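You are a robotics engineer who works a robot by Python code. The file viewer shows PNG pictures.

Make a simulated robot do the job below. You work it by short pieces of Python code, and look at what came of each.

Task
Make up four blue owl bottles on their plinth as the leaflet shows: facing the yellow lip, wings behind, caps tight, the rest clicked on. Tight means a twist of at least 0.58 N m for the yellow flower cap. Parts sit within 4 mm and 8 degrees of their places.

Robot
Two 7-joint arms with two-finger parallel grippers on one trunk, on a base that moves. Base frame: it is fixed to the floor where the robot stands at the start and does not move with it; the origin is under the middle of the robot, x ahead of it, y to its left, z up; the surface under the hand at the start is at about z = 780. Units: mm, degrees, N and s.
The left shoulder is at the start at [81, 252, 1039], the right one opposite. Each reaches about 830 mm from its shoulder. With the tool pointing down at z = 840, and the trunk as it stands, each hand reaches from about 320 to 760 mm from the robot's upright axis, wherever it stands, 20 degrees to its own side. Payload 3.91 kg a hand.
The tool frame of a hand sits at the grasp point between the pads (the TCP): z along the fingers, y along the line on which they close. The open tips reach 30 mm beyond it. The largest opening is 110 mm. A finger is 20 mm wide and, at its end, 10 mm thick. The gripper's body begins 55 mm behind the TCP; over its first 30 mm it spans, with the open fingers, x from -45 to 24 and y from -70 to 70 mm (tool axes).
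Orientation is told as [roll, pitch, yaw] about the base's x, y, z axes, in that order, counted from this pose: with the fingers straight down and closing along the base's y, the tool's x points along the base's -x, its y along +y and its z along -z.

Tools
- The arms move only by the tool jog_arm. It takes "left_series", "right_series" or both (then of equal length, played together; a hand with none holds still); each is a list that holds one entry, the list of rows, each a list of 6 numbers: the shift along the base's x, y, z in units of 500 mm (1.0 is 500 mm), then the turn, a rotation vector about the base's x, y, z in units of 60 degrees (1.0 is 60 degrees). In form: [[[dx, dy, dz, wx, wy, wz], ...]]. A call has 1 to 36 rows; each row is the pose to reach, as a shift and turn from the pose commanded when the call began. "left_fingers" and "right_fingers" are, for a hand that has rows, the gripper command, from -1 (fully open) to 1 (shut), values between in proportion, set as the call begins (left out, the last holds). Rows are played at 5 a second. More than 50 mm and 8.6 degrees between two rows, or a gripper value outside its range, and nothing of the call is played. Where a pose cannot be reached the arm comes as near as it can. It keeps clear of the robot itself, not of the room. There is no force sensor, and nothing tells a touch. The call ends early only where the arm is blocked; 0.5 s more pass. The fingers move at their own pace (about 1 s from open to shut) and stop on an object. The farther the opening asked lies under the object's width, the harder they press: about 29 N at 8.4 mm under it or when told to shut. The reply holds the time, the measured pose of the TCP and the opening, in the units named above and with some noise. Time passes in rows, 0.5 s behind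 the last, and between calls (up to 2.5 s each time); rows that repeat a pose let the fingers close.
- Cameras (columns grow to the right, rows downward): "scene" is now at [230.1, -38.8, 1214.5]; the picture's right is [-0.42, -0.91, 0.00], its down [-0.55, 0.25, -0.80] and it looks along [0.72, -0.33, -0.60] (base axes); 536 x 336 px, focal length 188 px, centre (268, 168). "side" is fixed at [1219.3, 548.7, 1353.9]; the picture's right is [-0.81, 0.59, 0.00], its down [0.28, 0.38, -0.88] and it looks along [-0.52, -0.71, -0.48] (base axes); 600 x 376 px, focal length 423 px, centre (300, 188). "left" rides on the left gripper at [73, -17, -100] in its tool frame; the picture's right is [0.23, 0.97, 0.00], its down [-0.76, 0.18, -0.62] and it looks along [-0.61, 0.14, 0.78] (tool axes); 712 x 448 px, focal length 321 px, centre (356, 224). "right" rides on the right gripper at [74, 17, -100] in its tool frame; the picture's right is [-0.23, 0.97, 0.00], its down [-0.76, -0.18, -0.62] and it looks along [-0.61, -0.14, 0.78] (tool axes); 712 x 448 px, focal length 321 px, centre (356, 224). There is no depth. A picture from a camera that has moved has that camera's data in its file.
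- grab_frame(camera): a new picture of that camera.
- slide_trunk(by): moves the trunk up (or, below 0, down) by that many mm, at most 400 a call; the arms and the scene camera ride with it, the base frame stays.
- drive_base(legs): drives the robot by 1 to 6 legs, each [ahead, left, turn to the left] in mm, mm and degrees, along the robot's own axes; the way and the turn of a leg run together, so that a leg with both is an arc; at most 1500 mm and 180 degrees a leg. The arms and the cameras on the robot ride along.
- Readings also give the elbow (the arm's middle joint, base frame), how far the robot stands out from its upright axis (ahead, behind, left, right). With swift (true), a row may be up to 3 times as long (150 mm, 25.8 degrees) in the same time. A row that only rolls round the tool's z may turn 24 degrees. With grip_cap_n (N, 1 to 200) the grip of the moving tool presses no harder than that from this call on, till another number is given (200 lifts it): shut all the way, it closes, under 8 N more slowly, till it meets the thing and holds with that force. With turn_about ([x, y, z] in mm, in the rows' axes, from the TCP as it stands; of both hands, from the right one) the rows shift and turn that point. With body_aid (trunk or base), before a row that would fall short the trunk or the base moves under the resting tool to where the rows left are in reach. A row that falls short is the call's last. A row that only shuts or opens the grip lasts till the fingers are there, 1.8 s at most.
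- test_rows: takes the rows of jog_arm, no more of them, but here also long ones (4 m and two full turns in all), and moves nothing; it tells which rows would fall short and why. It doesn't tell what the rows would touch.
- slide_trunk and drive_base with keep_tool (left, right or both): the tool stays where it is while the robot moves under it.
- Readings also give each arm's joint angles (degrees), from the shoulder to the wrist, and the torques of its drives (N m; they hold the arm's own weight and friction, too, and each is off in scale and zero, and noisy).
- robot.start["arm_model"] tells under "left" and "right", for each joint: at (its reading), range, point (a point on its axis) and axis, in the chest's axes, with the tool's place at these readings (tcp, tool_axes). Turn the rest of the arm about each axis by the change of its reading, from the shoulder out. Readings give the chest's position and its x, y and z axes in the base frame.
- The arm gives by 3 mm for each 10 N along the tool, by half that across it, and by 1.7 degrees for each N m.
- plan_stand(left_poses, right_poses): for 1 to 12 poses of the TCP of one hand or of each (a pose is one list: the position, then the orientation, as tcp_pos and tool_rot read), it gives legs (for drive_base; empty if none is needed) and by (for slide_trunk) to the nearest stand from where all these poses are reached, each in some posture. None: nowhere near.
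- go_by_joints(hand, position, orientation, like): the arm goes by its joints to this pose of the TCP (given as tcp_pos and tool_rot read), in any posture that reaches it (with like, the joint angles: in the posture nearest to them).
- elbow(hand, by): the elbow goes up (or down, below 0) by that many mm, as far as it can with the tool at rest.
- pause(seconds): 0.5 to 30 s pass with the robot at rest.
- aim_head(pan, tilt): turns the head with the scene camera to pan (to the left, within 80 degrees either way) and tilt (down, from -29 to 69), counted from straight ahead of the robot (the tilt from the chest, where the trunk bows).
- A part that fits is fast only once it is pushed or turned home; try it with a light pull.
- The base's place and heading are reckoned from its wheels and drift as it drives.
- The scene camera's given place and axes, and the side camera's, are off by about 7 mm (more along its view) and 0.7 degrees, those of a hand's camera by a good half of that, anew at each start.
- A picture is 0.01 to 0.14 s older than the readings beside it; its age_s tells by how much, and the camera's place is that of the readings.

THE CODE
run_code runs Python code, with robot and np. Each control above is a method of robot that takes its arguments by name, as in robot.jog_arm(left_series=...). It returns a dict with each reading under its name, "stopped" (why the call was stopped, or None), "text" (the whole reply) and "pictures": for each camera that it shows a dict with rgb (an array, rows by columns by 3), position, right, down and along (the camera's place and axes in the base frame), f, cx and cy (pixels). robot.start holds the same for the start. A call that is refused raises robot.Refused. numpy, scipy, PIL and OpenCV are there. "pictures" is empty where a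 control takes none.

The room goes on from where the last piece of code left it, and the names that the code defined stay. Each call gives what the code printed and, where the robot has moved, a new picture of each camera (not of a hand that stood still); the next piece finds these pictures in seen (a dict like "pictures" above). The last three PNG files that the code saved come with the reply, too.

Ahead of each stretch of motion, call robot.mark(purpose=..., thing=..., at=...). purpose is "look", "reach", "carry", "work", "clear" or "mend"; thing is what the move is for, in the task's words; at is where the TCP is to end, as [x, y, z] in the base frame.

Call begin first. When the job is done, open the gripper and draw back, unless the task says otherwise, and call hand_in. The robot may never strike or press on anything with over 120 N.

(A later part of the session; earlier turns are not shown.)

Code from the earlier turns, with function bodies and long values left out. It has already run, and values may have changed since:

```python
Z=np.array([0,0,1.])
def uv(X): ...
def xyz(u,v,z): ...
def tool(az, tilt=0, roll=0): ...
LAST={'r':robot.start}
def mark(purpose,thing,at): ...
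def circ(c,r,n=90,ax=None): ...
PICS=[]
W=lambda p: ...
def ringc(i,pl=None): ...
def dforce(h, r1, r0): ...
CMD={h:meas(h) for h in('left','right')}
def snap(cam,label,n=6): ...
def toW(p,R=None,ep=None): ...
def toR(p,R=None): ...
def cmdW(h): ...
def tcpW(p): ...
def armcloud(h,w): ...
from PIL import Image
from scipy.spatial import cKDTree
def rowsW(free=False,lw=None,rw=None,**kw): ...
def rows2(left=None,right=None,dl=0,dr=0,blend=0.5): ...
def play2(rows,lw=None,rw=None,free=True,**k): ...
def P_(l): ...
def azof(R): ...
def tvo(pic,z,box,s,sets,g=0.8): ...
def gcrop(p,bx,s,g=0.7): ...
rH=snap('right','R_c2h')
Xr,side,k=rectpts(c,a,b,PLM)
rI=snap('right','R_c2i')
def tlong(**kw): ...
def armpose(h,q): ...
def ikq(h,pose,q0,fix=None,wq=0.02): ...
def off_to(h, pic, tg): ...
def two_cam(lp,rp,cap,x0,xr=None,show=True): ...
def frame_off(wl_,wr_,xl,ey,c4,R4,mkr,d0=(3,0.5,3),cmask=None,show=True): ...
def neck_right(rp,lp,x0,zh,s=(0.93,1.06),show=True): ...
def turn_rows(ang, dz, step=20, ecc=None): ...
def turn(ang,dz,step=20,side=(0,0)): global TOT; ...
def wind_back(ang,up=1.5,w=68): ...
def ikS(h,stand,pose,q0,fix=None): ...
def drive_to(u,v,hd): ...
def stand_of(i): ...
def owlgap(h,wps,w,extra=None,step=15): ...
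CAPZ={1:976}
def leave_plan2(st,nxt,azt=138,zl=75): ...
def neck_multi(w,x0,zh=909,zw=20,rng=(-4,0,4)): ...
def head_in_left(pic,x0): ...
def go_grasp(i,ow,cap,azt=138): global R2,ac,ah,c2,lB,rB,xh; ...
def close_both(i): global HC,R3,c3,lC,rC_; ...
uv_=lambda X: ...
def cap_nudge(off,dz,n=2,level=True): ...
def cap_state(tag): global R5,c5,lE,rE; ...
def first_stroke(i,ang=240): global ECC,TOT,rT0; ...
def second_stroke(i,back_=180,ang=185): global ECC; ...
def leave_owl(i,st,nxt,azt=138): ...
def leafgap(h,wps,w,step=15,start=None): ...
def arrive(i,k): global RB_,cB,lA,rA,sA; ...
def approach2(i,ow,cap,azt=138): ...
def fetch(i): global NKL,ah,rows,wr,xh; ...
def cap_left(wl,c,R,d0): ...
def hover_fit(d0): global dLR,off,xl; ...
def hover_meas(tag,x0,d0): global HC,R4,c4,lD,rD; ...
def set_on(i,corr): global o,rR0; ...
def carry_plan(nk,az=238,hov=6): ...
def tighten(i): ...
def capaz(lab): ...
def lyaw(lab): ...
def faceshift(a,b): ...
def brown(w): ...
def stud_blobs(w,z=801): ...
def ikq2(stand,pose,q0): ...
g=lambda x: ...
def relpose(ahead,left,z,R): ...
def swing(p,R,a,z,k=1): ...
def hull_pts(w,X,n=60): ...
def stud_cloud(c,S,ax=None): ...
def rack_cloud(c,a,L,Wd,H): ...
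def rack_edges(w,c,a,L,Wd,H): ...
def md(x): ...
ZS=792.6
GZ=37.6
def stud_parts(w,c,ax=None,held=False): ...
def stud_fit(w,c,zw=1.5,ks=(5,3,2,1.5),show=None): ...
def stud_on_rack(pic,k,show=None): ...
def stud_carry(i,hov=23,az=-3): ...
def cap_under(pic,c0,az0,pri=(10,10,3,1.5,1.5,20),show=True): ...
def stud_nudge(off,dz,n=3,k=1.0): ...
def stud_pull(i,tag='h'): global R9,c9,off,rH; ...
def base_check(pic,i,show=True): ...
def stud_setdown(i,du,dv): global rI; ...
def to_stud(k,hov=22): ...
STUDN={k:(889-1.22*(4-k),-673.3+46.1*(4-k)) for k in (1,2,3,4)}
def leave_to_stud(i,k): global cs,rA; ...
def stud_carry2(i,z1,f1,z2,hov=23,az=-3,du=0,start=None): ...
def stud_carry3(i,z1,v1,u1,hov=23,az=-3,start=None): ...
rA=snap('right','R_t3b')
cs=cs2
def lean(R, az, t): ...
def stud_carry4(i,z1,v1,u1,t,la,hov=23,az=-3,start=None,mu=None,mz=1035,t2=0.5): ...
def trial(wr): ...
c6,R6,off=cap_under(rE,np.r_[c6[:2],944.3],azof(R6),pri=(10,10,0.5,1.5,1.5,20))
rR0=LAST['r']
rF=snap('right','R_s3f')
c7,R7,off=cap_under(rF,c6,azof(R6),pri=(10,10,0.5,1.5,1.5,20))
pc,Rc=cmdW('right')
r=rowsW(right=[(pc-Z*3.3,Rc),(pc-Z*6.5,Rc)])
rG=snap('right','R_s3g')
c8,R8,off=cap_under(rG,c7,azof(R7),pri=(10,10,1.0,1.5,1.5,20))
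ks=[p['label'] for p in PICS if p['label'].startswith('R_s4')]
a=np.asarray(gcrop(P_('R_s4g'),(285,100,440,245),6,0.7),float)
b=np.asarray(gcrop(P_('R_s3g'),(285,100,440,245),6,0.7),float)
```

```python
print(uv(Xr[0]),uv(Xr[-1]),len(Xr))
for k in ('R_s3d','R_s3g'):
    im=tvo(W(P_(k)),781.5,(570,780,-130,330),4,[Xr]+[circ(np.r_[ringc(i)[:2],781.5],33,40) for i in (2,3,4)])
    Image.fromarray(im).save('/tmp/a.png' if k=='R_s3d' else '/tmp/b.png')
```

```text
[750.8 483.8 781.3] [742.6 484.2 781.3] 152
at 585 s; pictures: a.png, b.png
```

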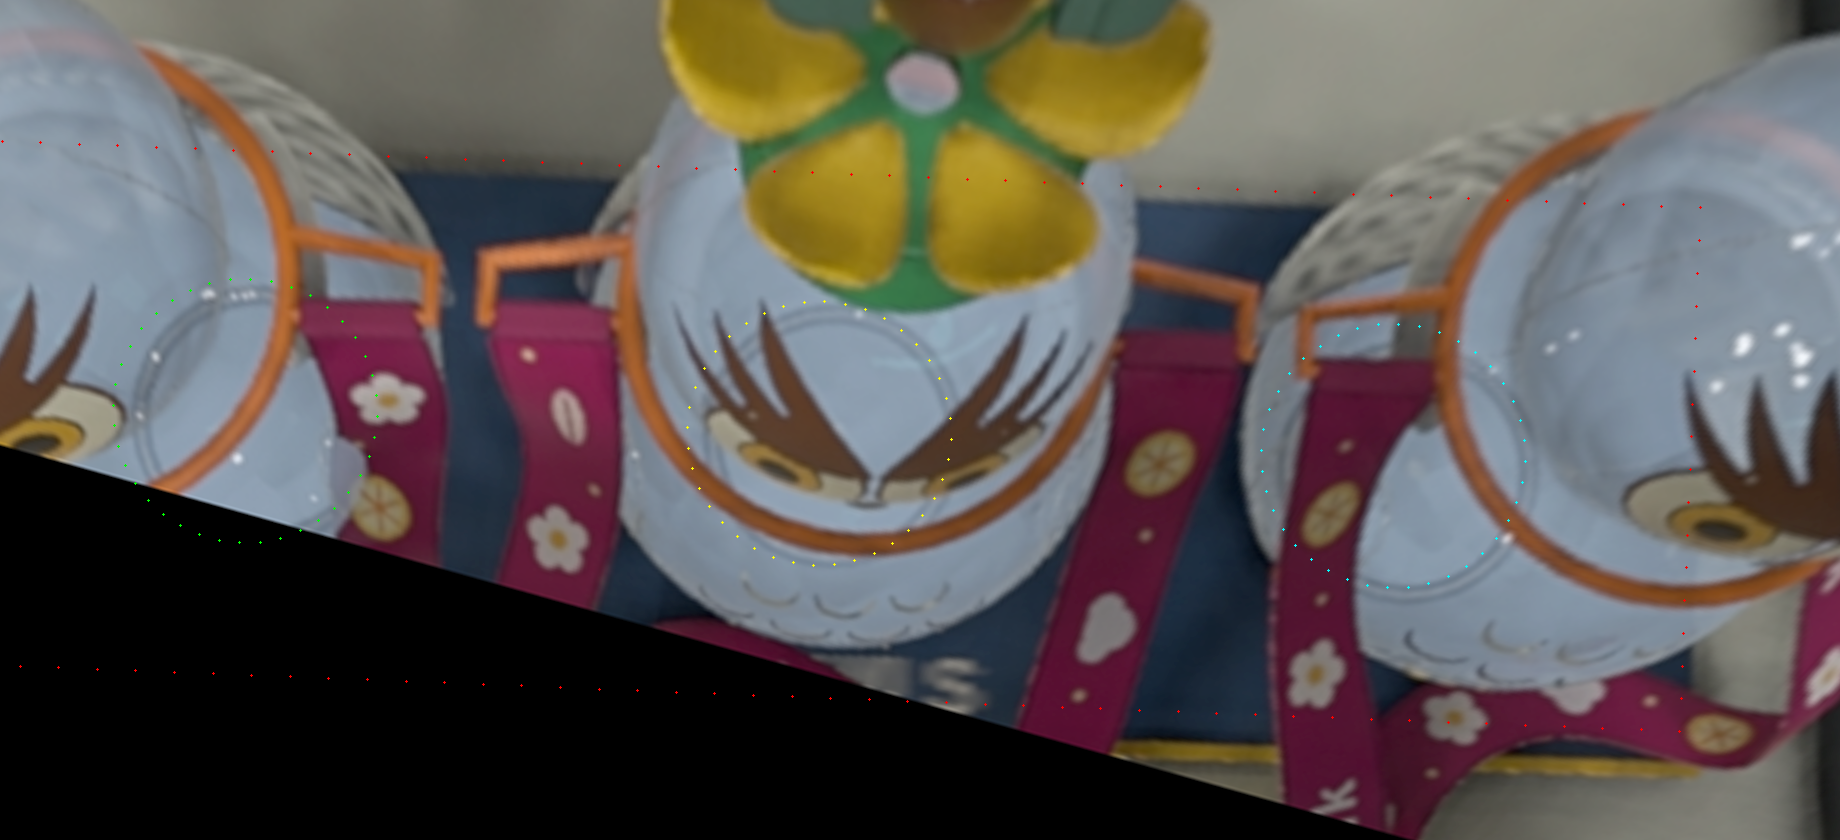

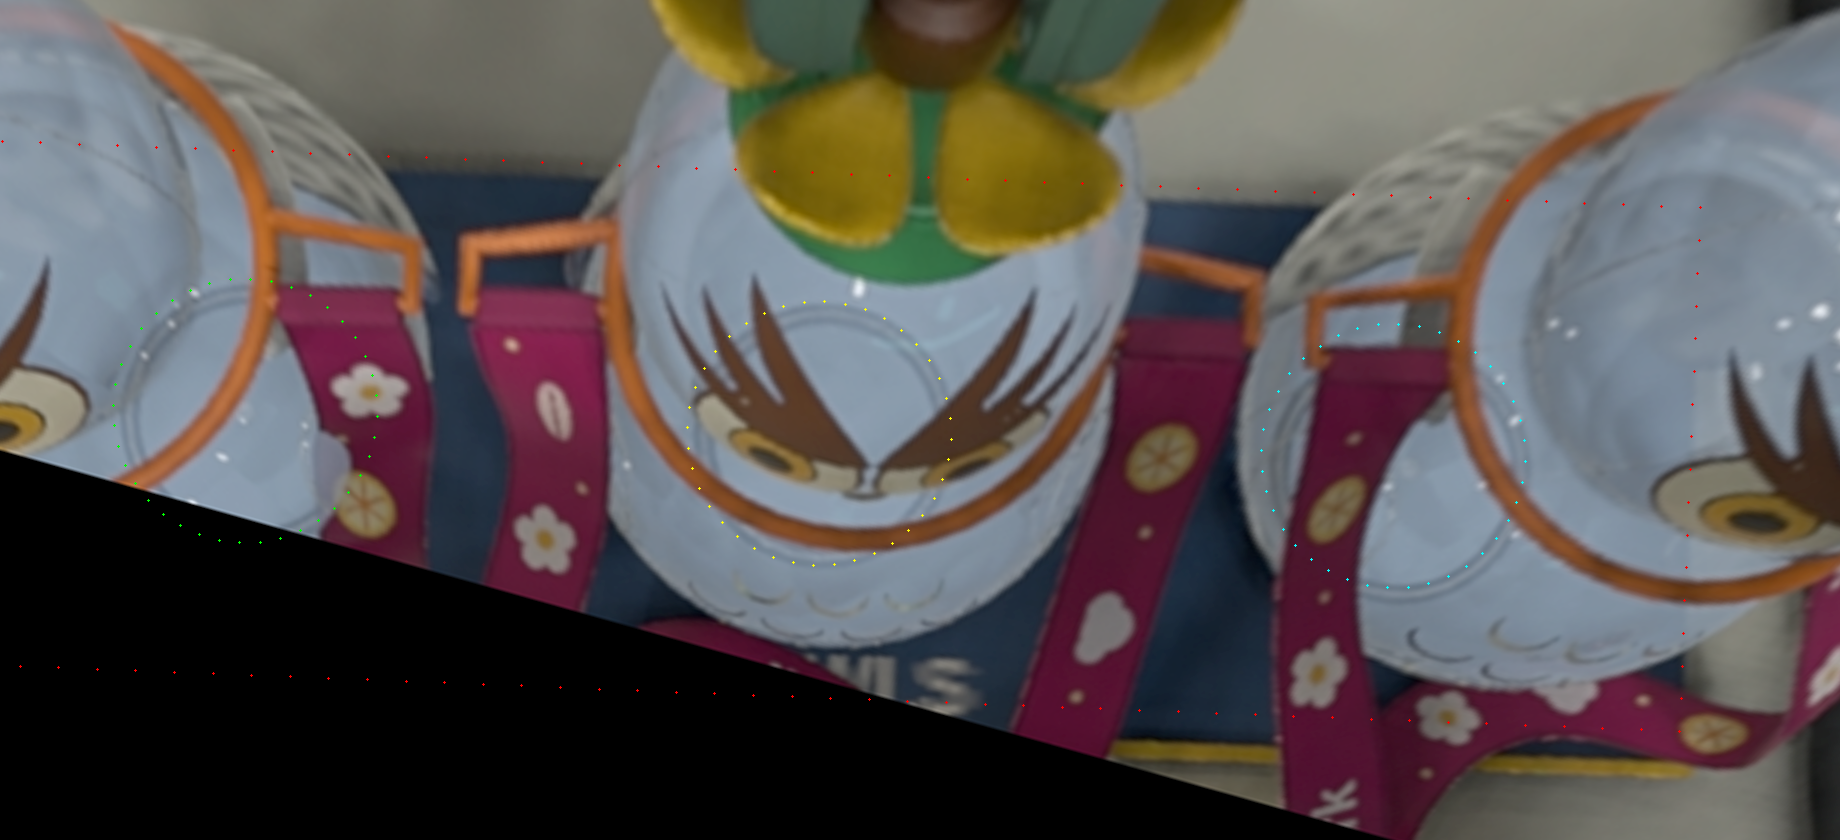

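```python
ims=[]
for k in ('L3','L4','R14','R15'):
    p=P_(k); print(k,uv(W(p)['position']))
    ims.append(tvo(W(p),781.5,(570,780,-130,330),3,[Xr]+[np.vstack([circ(np.r_[ringc(i)[:2],781.5],r_,40) for r_ in (39.4,43)]) for i in (2,3,4)]))
Image.fromarray(np.vstack(ims[:2])).save('/tmp/a.png'); Image.fromarray(np.vstack(ims[2:])).save('/tmp/b.png')
```

```text
L3 [713.5 156.2 958.5]
L4 [ 492.6  412.9 1085.5]
R14 [542.  144.1 928.4]
R15 [ 797.1 -286.7 1005.7]
at 585 s; pictures: a.png, b.png
```

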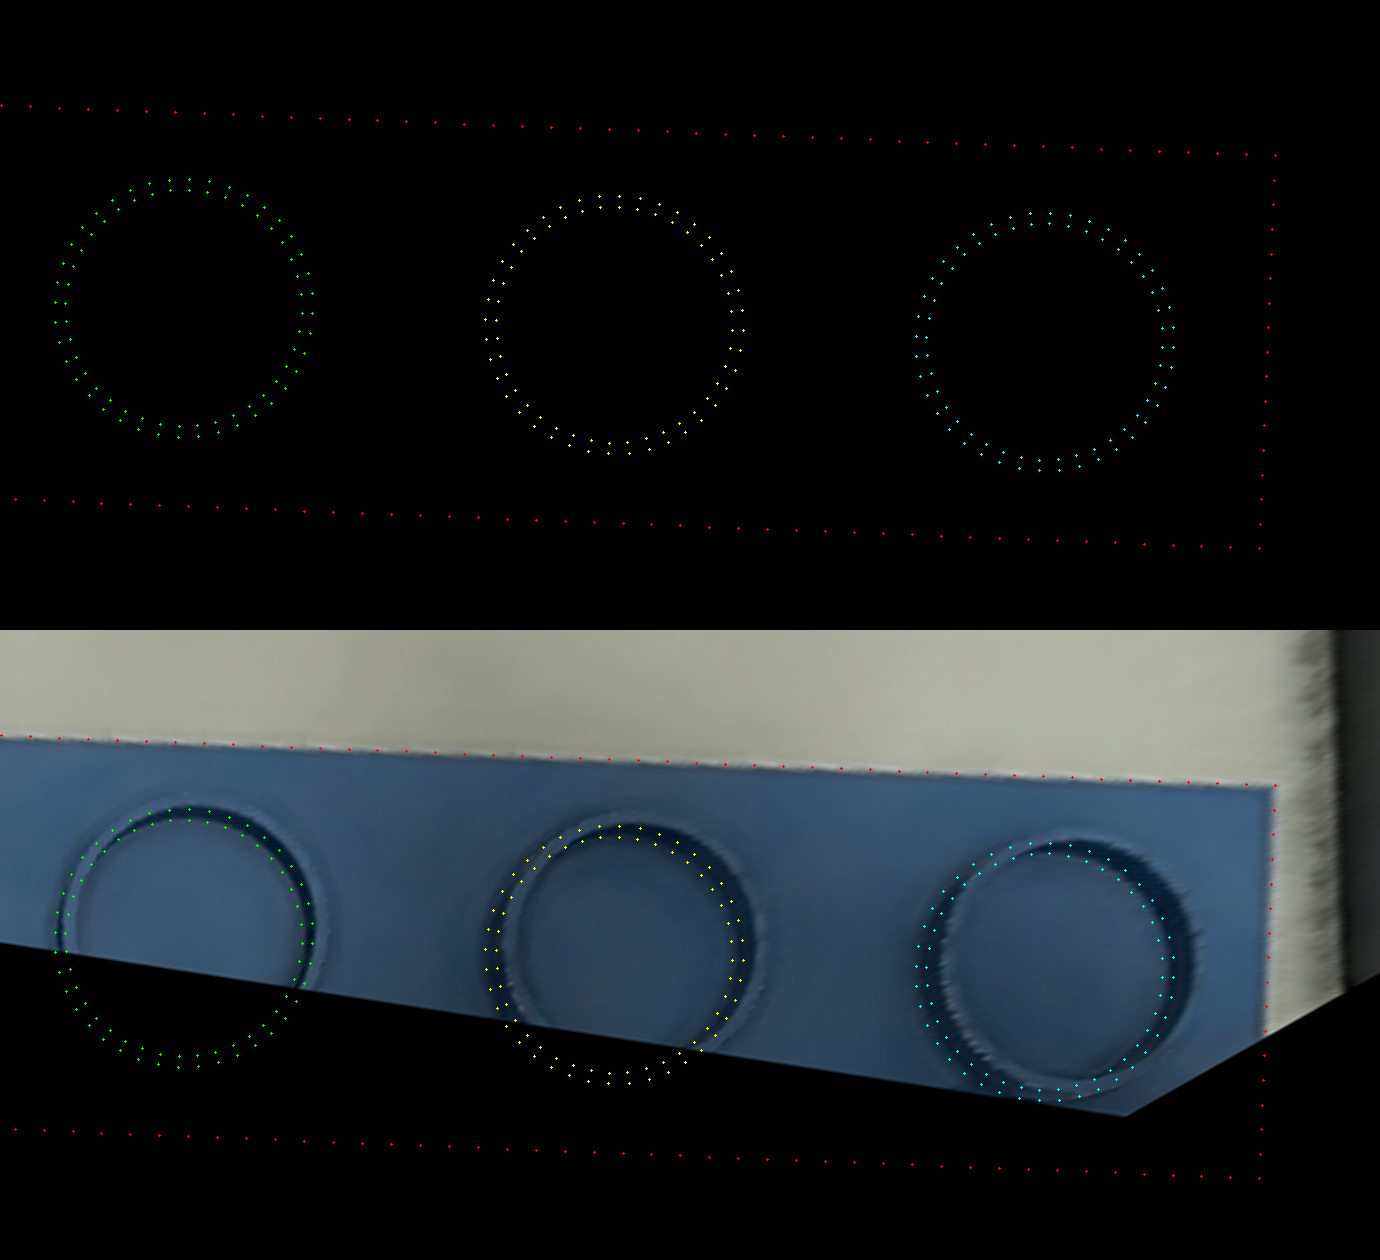

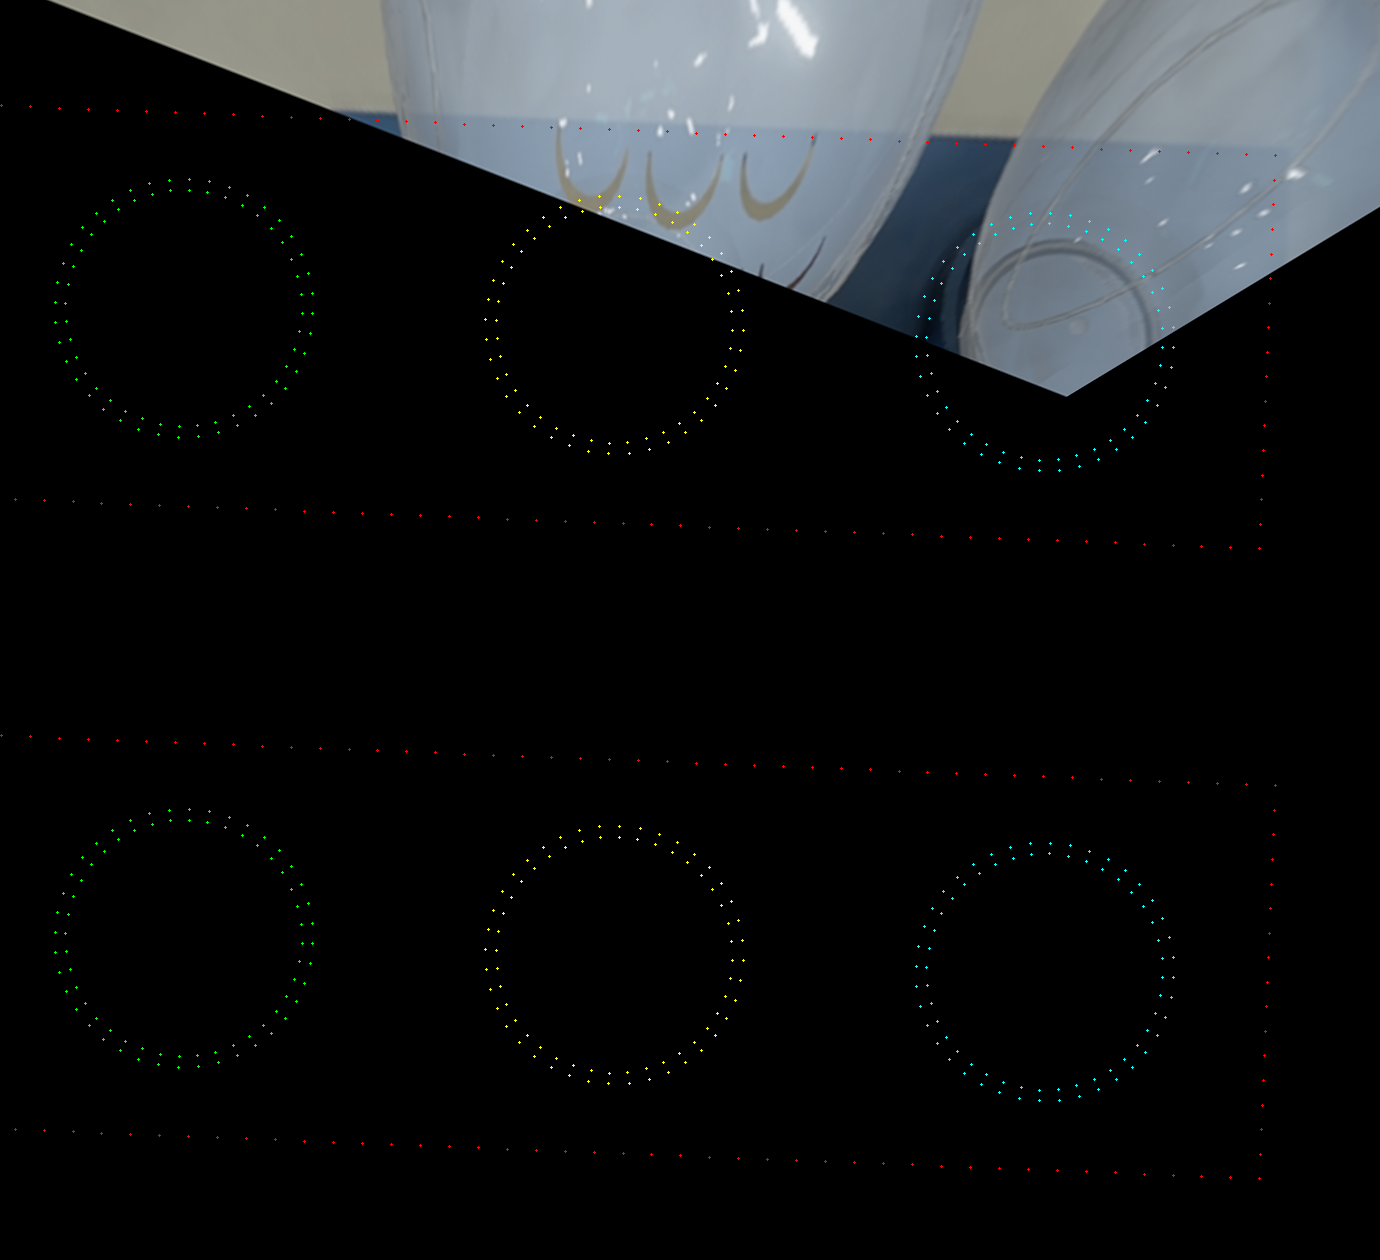

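```python
stud_pull(3)
Image.fromarray(base_check(rH,3)).save('/tmp/a.png')
```

```text
right at [ 671.2  117.7 1005.2] lag [ 1.5  0.1 -0.1] [0.  0.1 0.2] w 15.4 q [141, 25, -84, 105, 109, -99, 118] tq [15.84, -0.69, 6.84, -1.89, 0.1, -0.37, 0.03]
[ 0.2 -1.8  2.1  0.2  0.1 -0. ]
fit n 39 med 0.19 inl 0.92
cap [672.6 124.1 947.9] az 24.2 up [0.5 1.3]
stud underside from hole [-0.8 -0.4  1.8] tool az -2.7
base circle [100.2  -2.5   1. ]
at 586 s; pictures: scene, right, side, b.png, a.png
```

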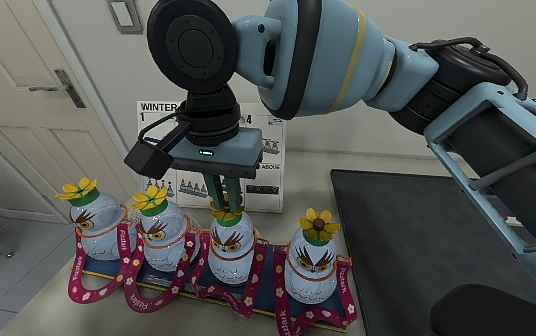

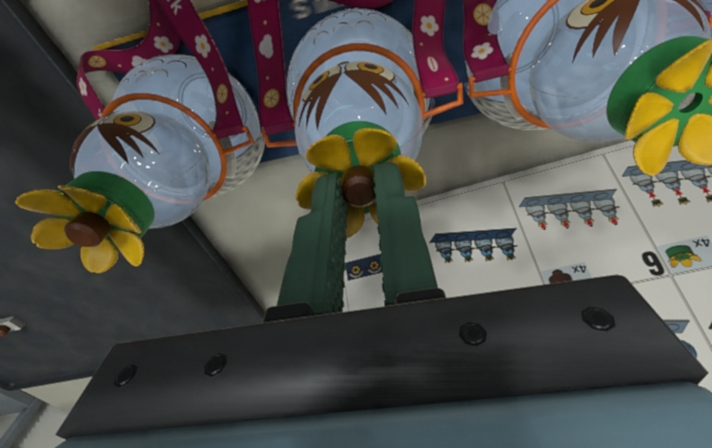

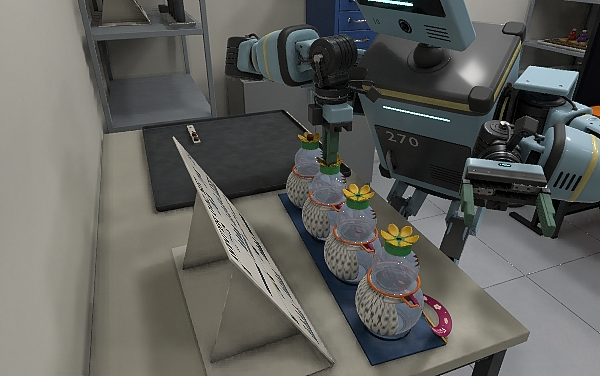

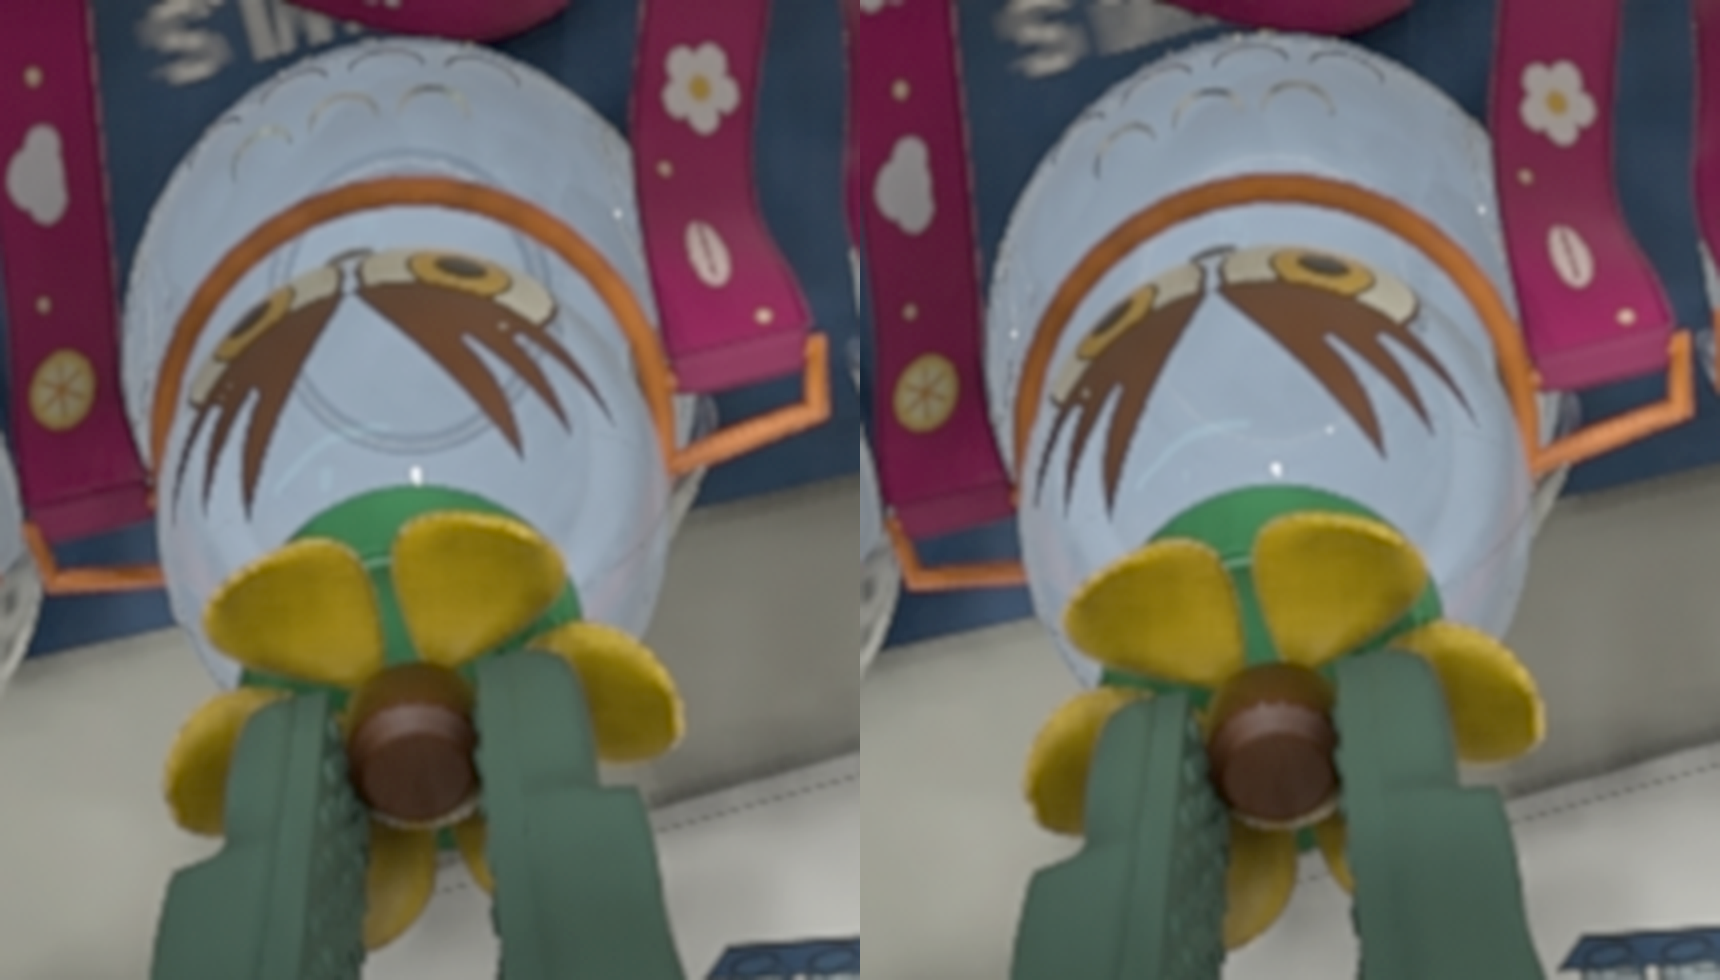

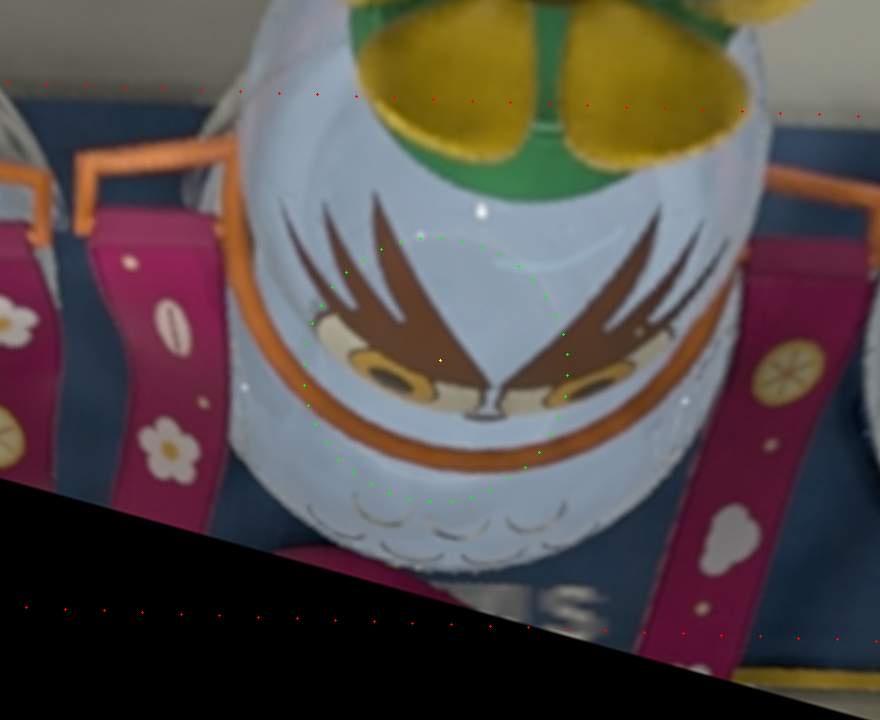

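```python
stud_setdown(3,-2.2,0.9)
im=tvo(W(rI),781.5,(570,780,-130,330),4,[Xr]+[circ(np.r_[ringc(i)[:2],781.5],33,40) for i in (2,3,4)]); Image.fromarray(im).save('/tmp/b.png')
```

```text
right at [ 668.5  117.5 1001.5] lag [ 1.  -1.   0.6] [0.1 0.1 0.1] w 15.4 q [141, 25, -84, 106, 109, -98, 119] tq [15.55, -0.22, 6.97, -1.5, 0.05, -0.27, 0.0]
[ 0.1 -3.8  1.2  0.7  0.1  0. ]
base circle [125.7  -6.    0.5]
at 587 s; pictures: scene, right, side, a.png, b.png
```

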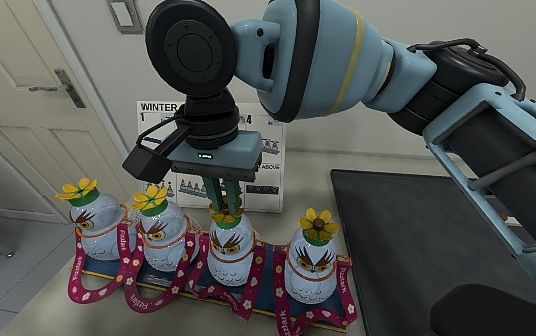

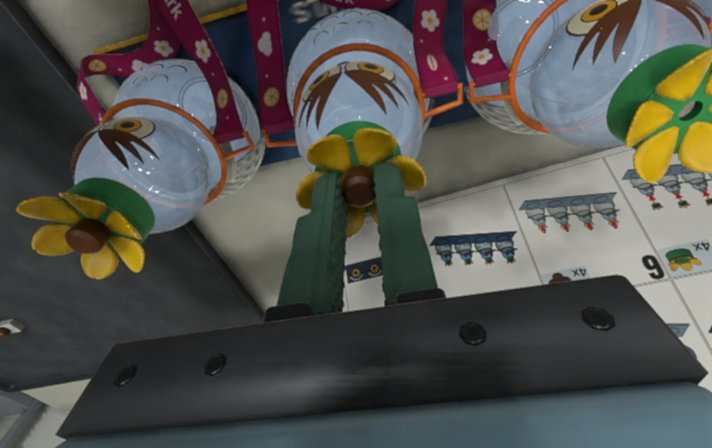

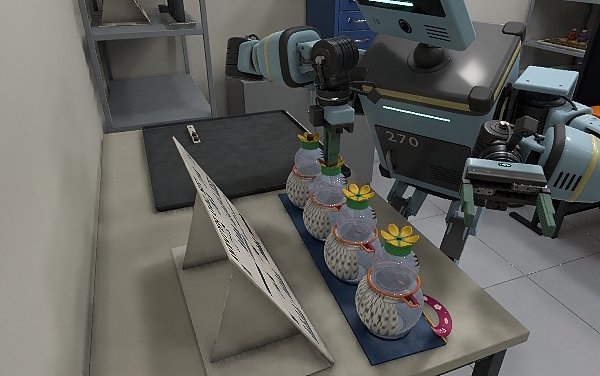

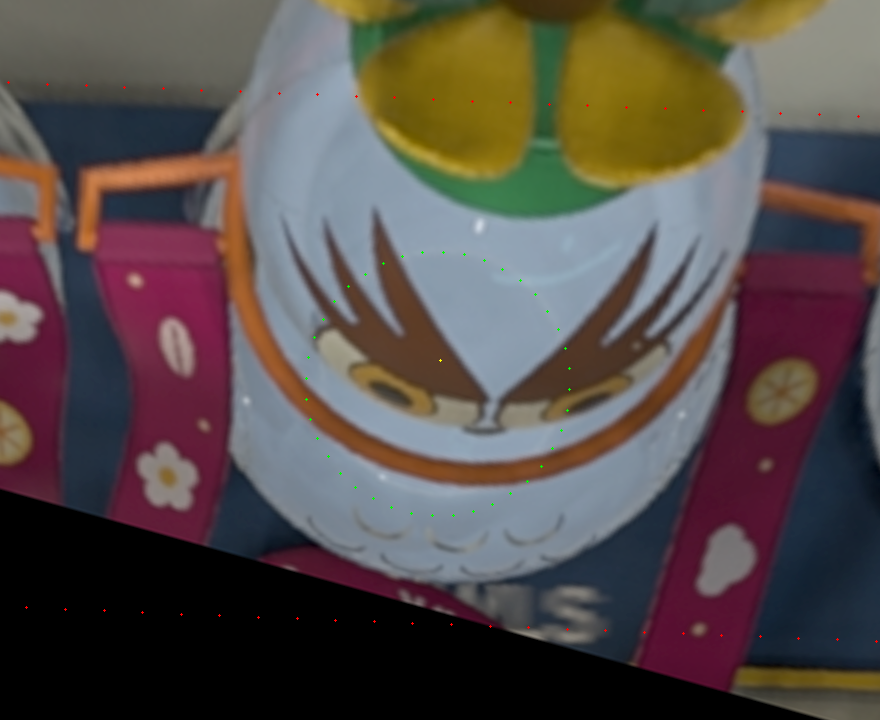

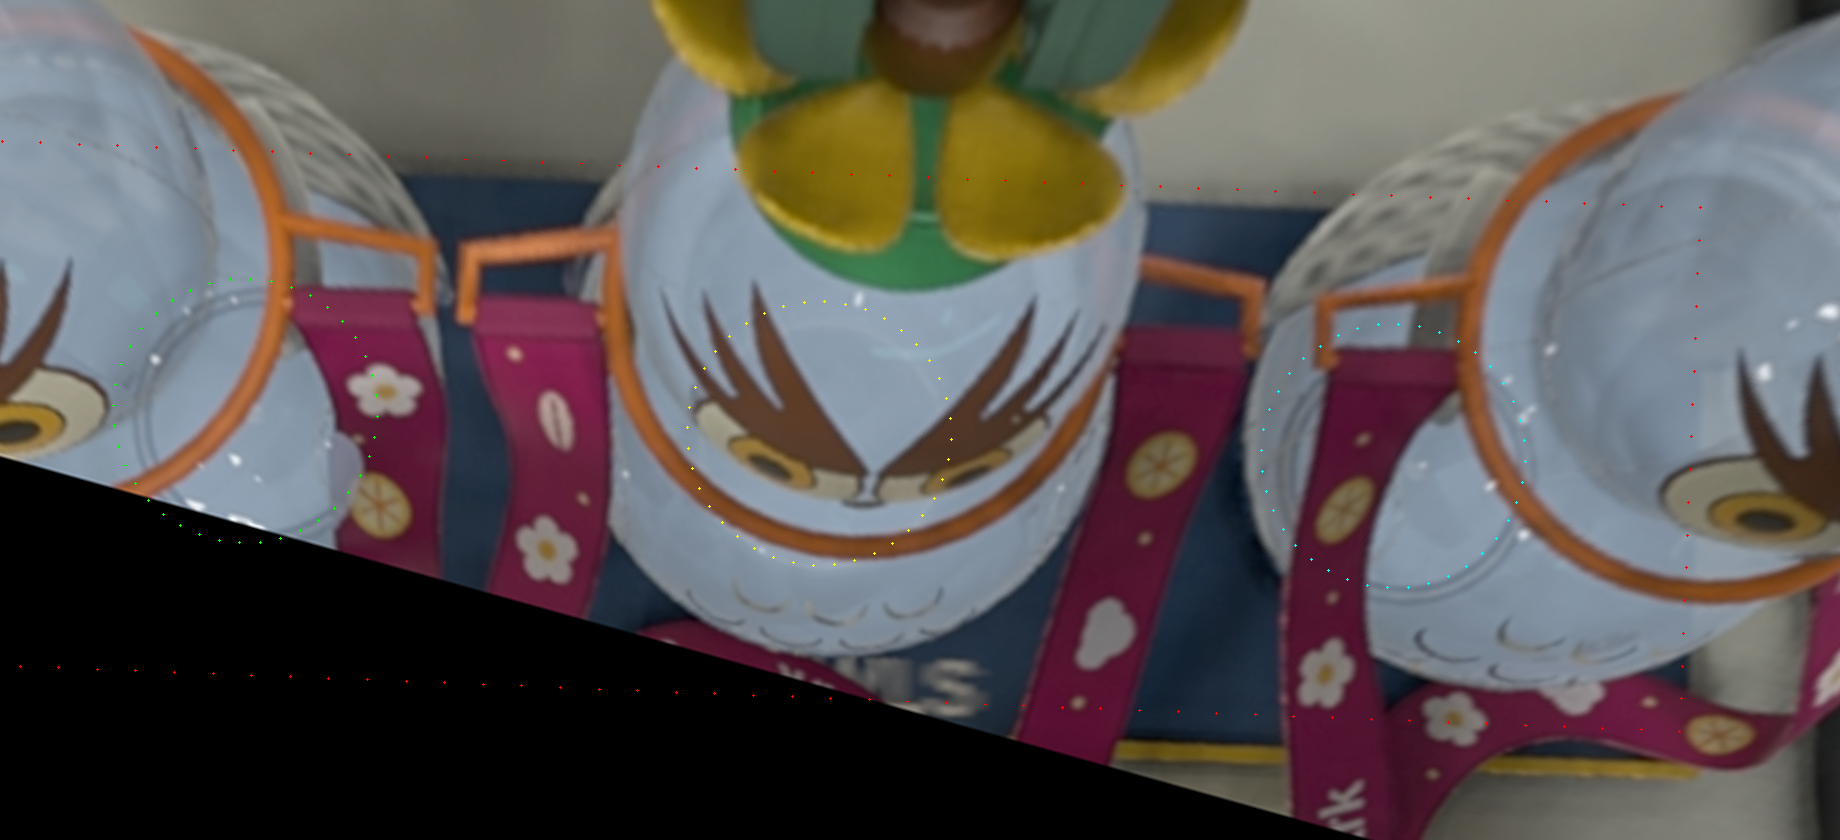

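```python
pc,Rc=cmdW('right')
r=rowsW(right=[(pc+xyz(-0.9,-0.6,-1.3),Rc)]); print(dforce('right',r,rR0))
rI=snap('right','R_s3i2'); Image.fromarray(base_check(rI,3)).save('/tmp/a.png')
im=tvo(W(rI),781.5,(570,780,-130,330),4,[Xr]+[circ(np.r_[ringc(i)[:2],781.5],33,40) for i in (2,3,4)]); Image.fromarray(im).save('/tmp/b.png')
```

```text
right at [ 667.8  117.4 1001.4] lag [ 1.2 -0.5  1.8] [0.2 0.1 0.1] w 15.4 q [141, 25, -84, 106, 109, -98, 119] tq [15.41, -1.25, 5.81, -1.2, 0.09, -0.29, 0.05]
[-1.2 -1.9 -0.8  0.3 -0.2 -0. ]
base circle [157.3  -3.5  -1.5]
at 587 s; pictures: scene, side, a.png, b.png
```

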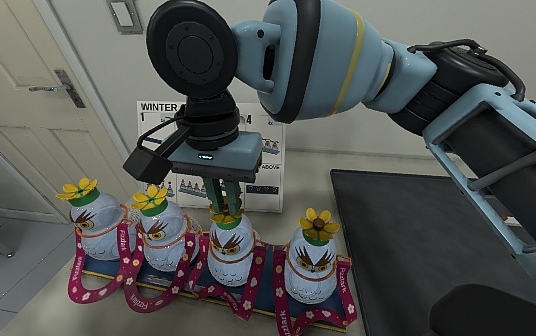

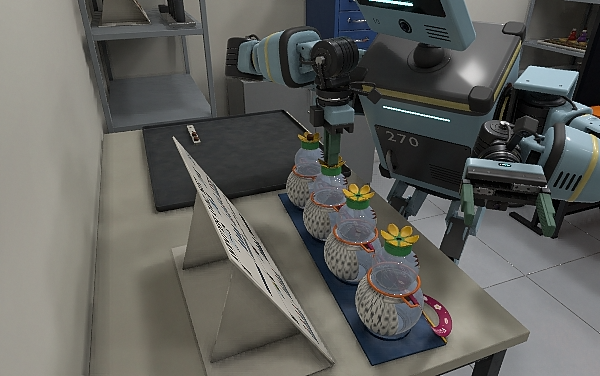

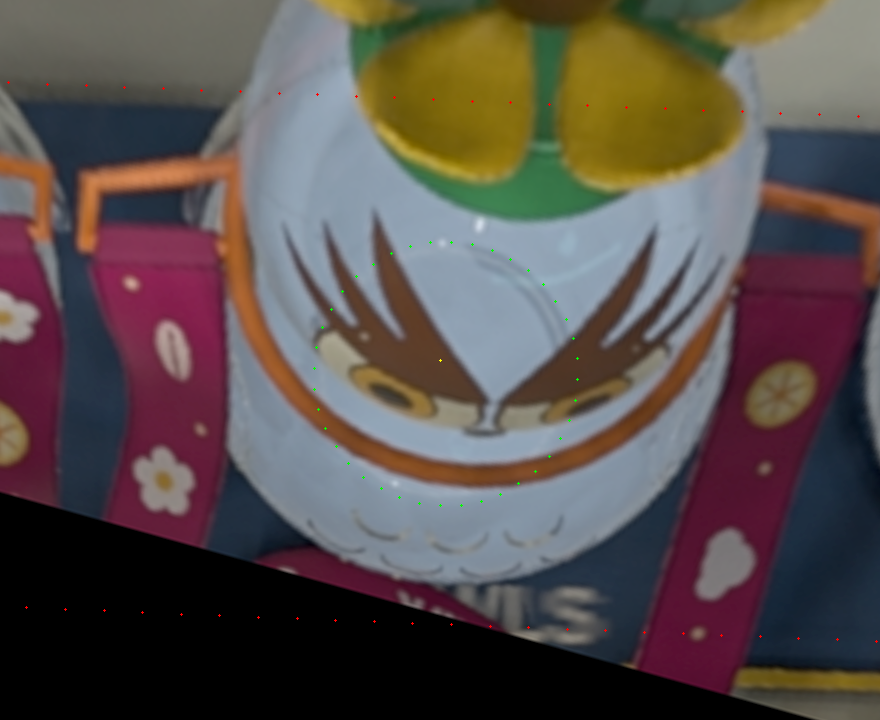

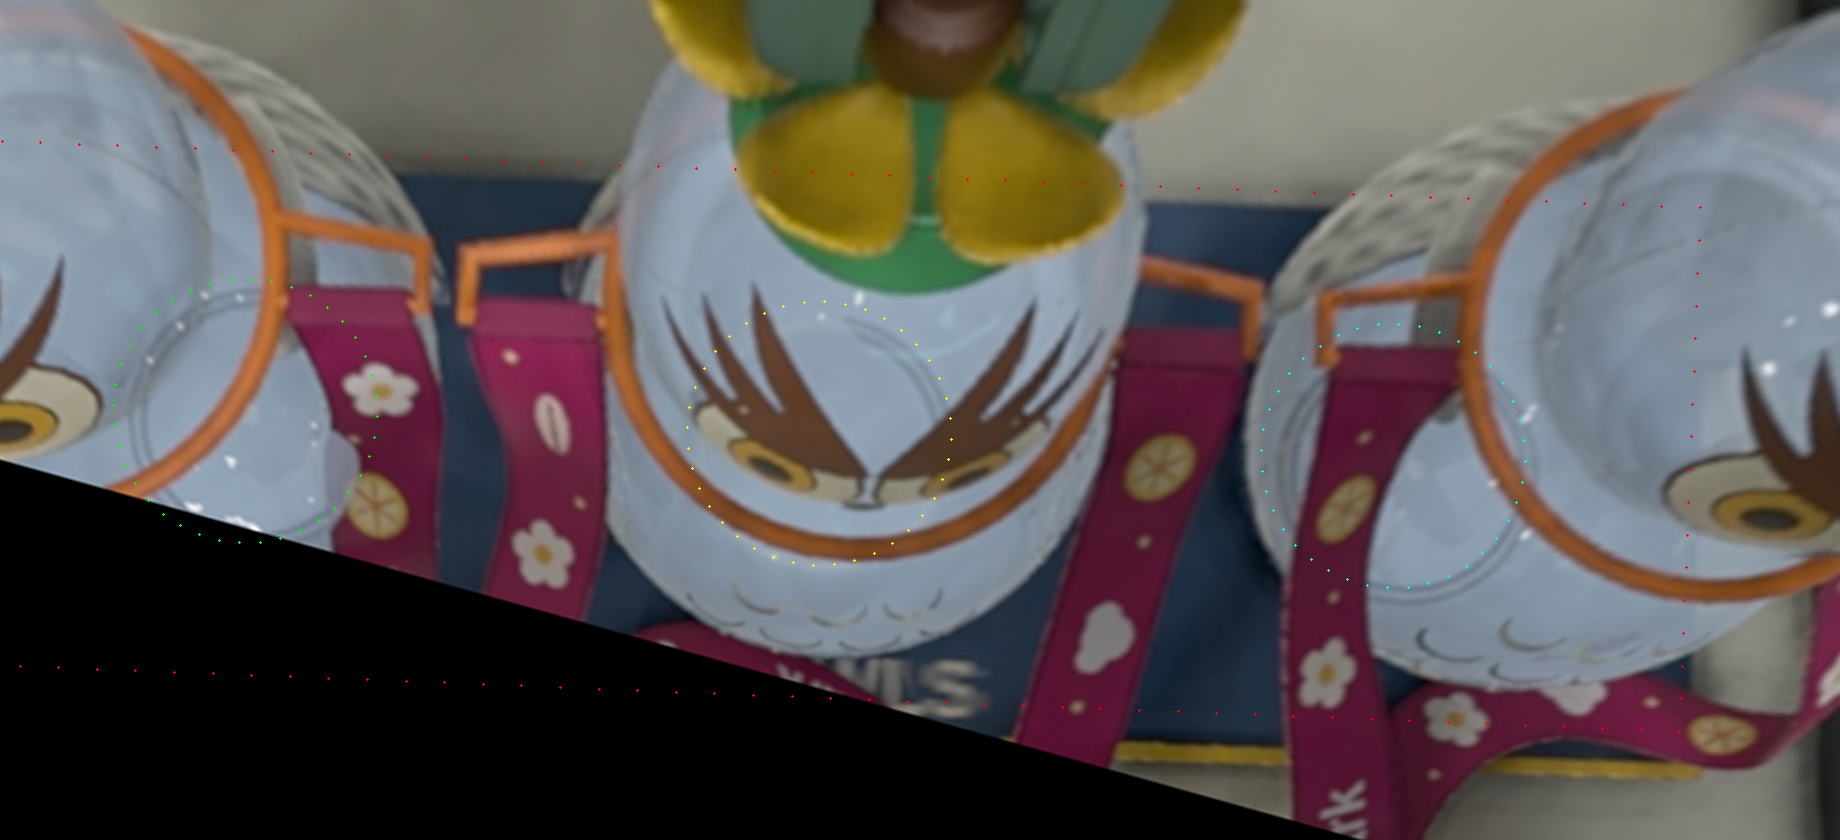

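```python
CAPZ[3]=977
pc,Rc=cmdW('right')
wr=to_stud(2); wr[0]=(pc+Z*30,Rc,20)
g2=(xyz(*STUDN[2],ZS+GZ),tool(2))
print('back only',tlong(right=wr))
for nm,wc in (('c1',None),('c4',(875,-285,940,20,-20))):
    if wc is None:
        sv=CMD['right']; CMD['right']=toR(*g2); w2=stud_carry(2); CMD['right']=sv
    else: w2=stud_carry4(2,*wc,start=g2)
    print(nm,tlong(right=wr+[g2]+w2)[:300])
print([uv(a[0]) for a in wr]); print(uv(cmdW('left')[0]),np.round(uv(cmdW('left')[1][:,2]),2))
q,e=ikq('right',w2[-1],[141,10,-84,90,109,-98,119]); print(np.round(q),e,[uv(toW(x)) for x in armpose('right',q)[2][[3,5]]])
ql=LAST['r']['left_joint angles']; print([uv(toW(x)) for x in armpose('left',ql)[2][[1,3,5]]])
cl=armcloud('left',92); cr=armcloud('right',16); a=cmdW('left'); b=w2[-1]
d,j=cKDTree(a[0]+cl@a[1].T).query(b[0]+cr@b[1].T); k=d.argmin(); print(d[k],uv((b[0]+cr@b[1].T)[k]),uv((a[0]+cl@a[1].T)[j[k]]))
```

```text
back only every row is in reach
c1 right hand would fall short: row 10, 11, 12 (row 10: the arm can't take that pose from this posture; short by 91.0 mm and 0.0 degrees; another posture of the arm reaches the last pose; with body_aid the robot looks for a place from which the rows are in reach)
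c4 every row is in reach
[array([ 666.8,  124.7, 1029.6]), array([ 688.8,   54.1, 1040. ]), array([ 752.3, -150. , 1025. ]), array([ 873.4, -538.8,  906. ]), array([ 886.6, -581.1,  852.2])]
[ 554.1  488.7 1035.5] [ 0.6  0.8 -0.1]
[ 142.    1.  -86.   69.  106. -101.  106.] 0.007088701807154754 [array([ 713.7,  -33.8, 1149. ]), array([ 671.7,  265. , 1213.5])]
[array([ 189. ,  195.2, 1040.8]), array([ 205.9,  528.6, 1023.9]), array([ 443.4,  335.4, 1063.4])]
72.61667601688214 [ 578.6  305.2 1111.5] [ 516.2  342.4 1111.1]
at 587 s; pictures: scene, side
```

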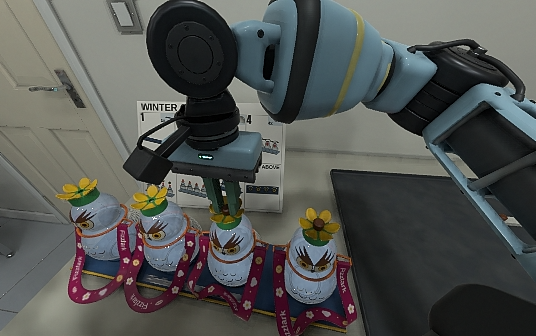

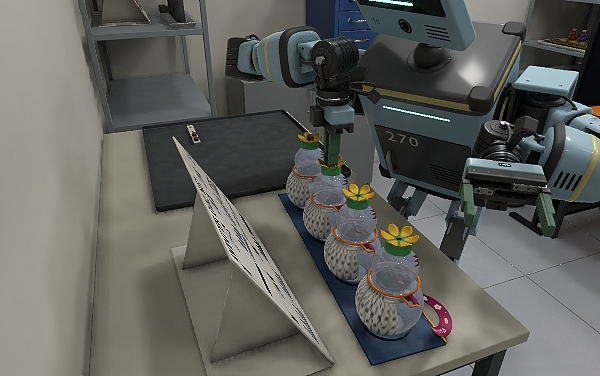

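```python
leave_to_stud(3,2)
gp,gR=off_to('right',rA,(cs+Z*GZ,tool(2)))
for wc in [(875,-285,940,20,-20),(875,-330,930,10,-20),(900,-330,880,0,-20),(950,-330,820,0,-20)]:
    wr=[(gp,gR,12)]+stud_carry4(2,*wc,start=(gp,gR)); n,tx=trial(wr); print(wc,n,tx[:200])
```

```text
right at [ 667.4  118.2 1015.3] lag [ 0.8  0.3 -0.3] [0.2 0.1 0.2] w 20.4 q [142, 25, -83, 105, 110, -100, 119] tq [15.34, -1.05, 6.34, -1.64, 0.12, -0.37, 0.08]
every row is in reach
  right at [ 872.8 -592.6  852.4] lag [ 1.8 -0.1  0.2] [ 0.1 -0.2  0.1] w 32.3 q [117, 108, -87, 72, 93, -87, -4] tq [-0.45, 1.67, 6.56, 0.84, 0.05, -0.33, 0.11]
fit n 51 med 0.24 inl 0.92
stud 2 [ 886.5 -580.6  794.5]
(875, -285, 940, 20, -20) 32 every row is in reach
(875, -330, 930, 10, -20) 31 every row is in reach
(900, -330, 880, 0, -20) 30 every row is in reach
(950, -330, 820, 0, -20) 30 every row is in reach
at 594 s; pictures: scene, right, side, b.png
```

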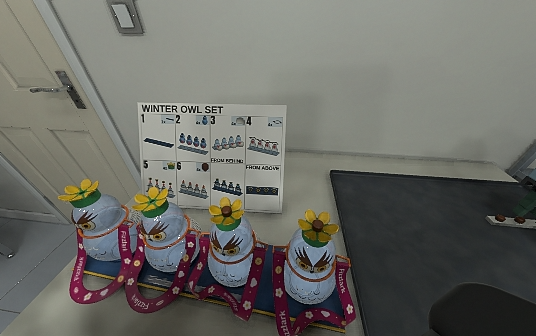

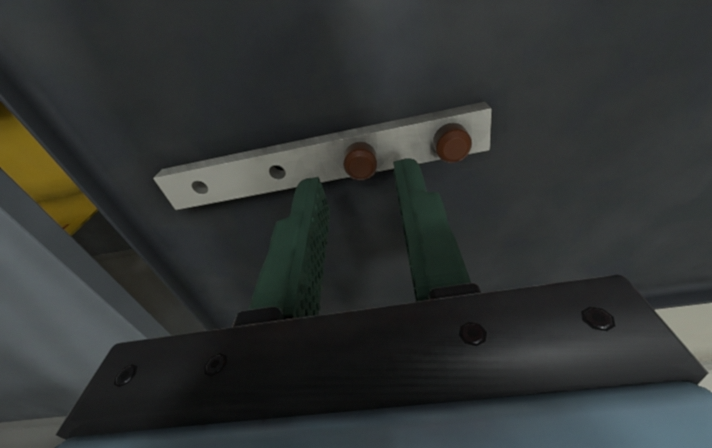

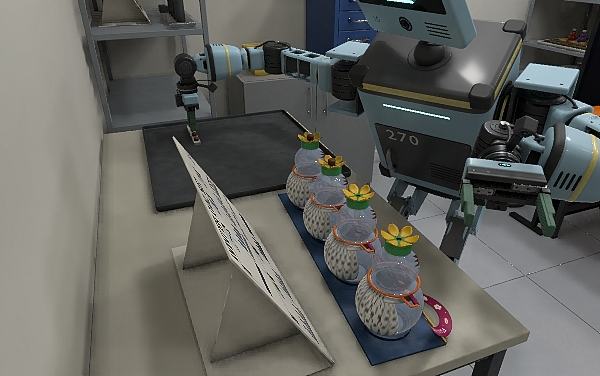

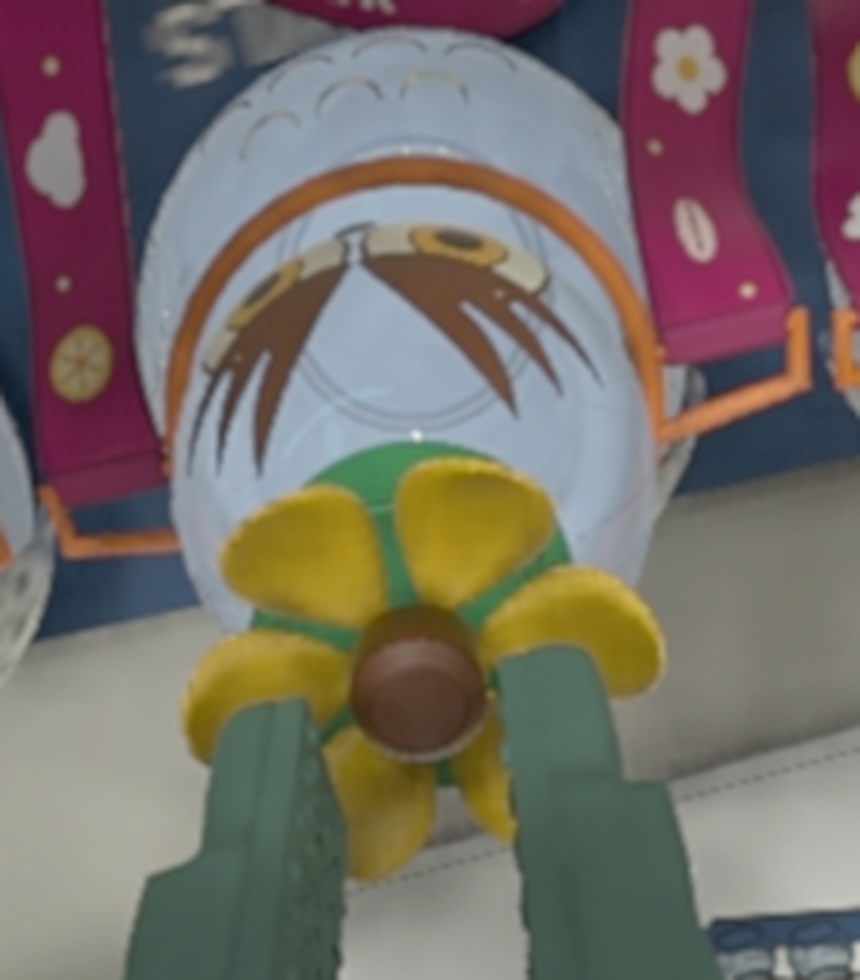

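```python
Image.fromarray(base_check(P_('R_s3j'),3)).save('/tmp/b.png')
mark('reach','brown stud for owl bottle 2',toR(gp))
r=play2(rows2(None,[(gp-xyz(0.4,0,0),gR,12)]))
rB=snap('right','R_t2c'); w=W(rB); c2=stud_fit(w,cs,show='/tmp/a.png'); p,Rt=tcpW(rB); loc=Rt.T@(c2-p); print(uv(c2),np.round(loc,1))
```

```text
base circle [303.1  -3.5  -0.5]
  right at [ 869.6 -591.8  831.8] lag [-0.2  0.1 -0.3] [-0.   0.2  0.1] w 32.3 q [116, 108, -90, 73, 94, -84, -4] tq [0.08, 1.76, 6.01, 0.29, 0.12, -0.45, 0.07]
fit n 51 med 0.3 inl 0.86
[ 885.6 -581.1  794.3] [-0.6 -0.6 37.5]
at 595 s; pictures: scene, right, side, b.png, a.png
```

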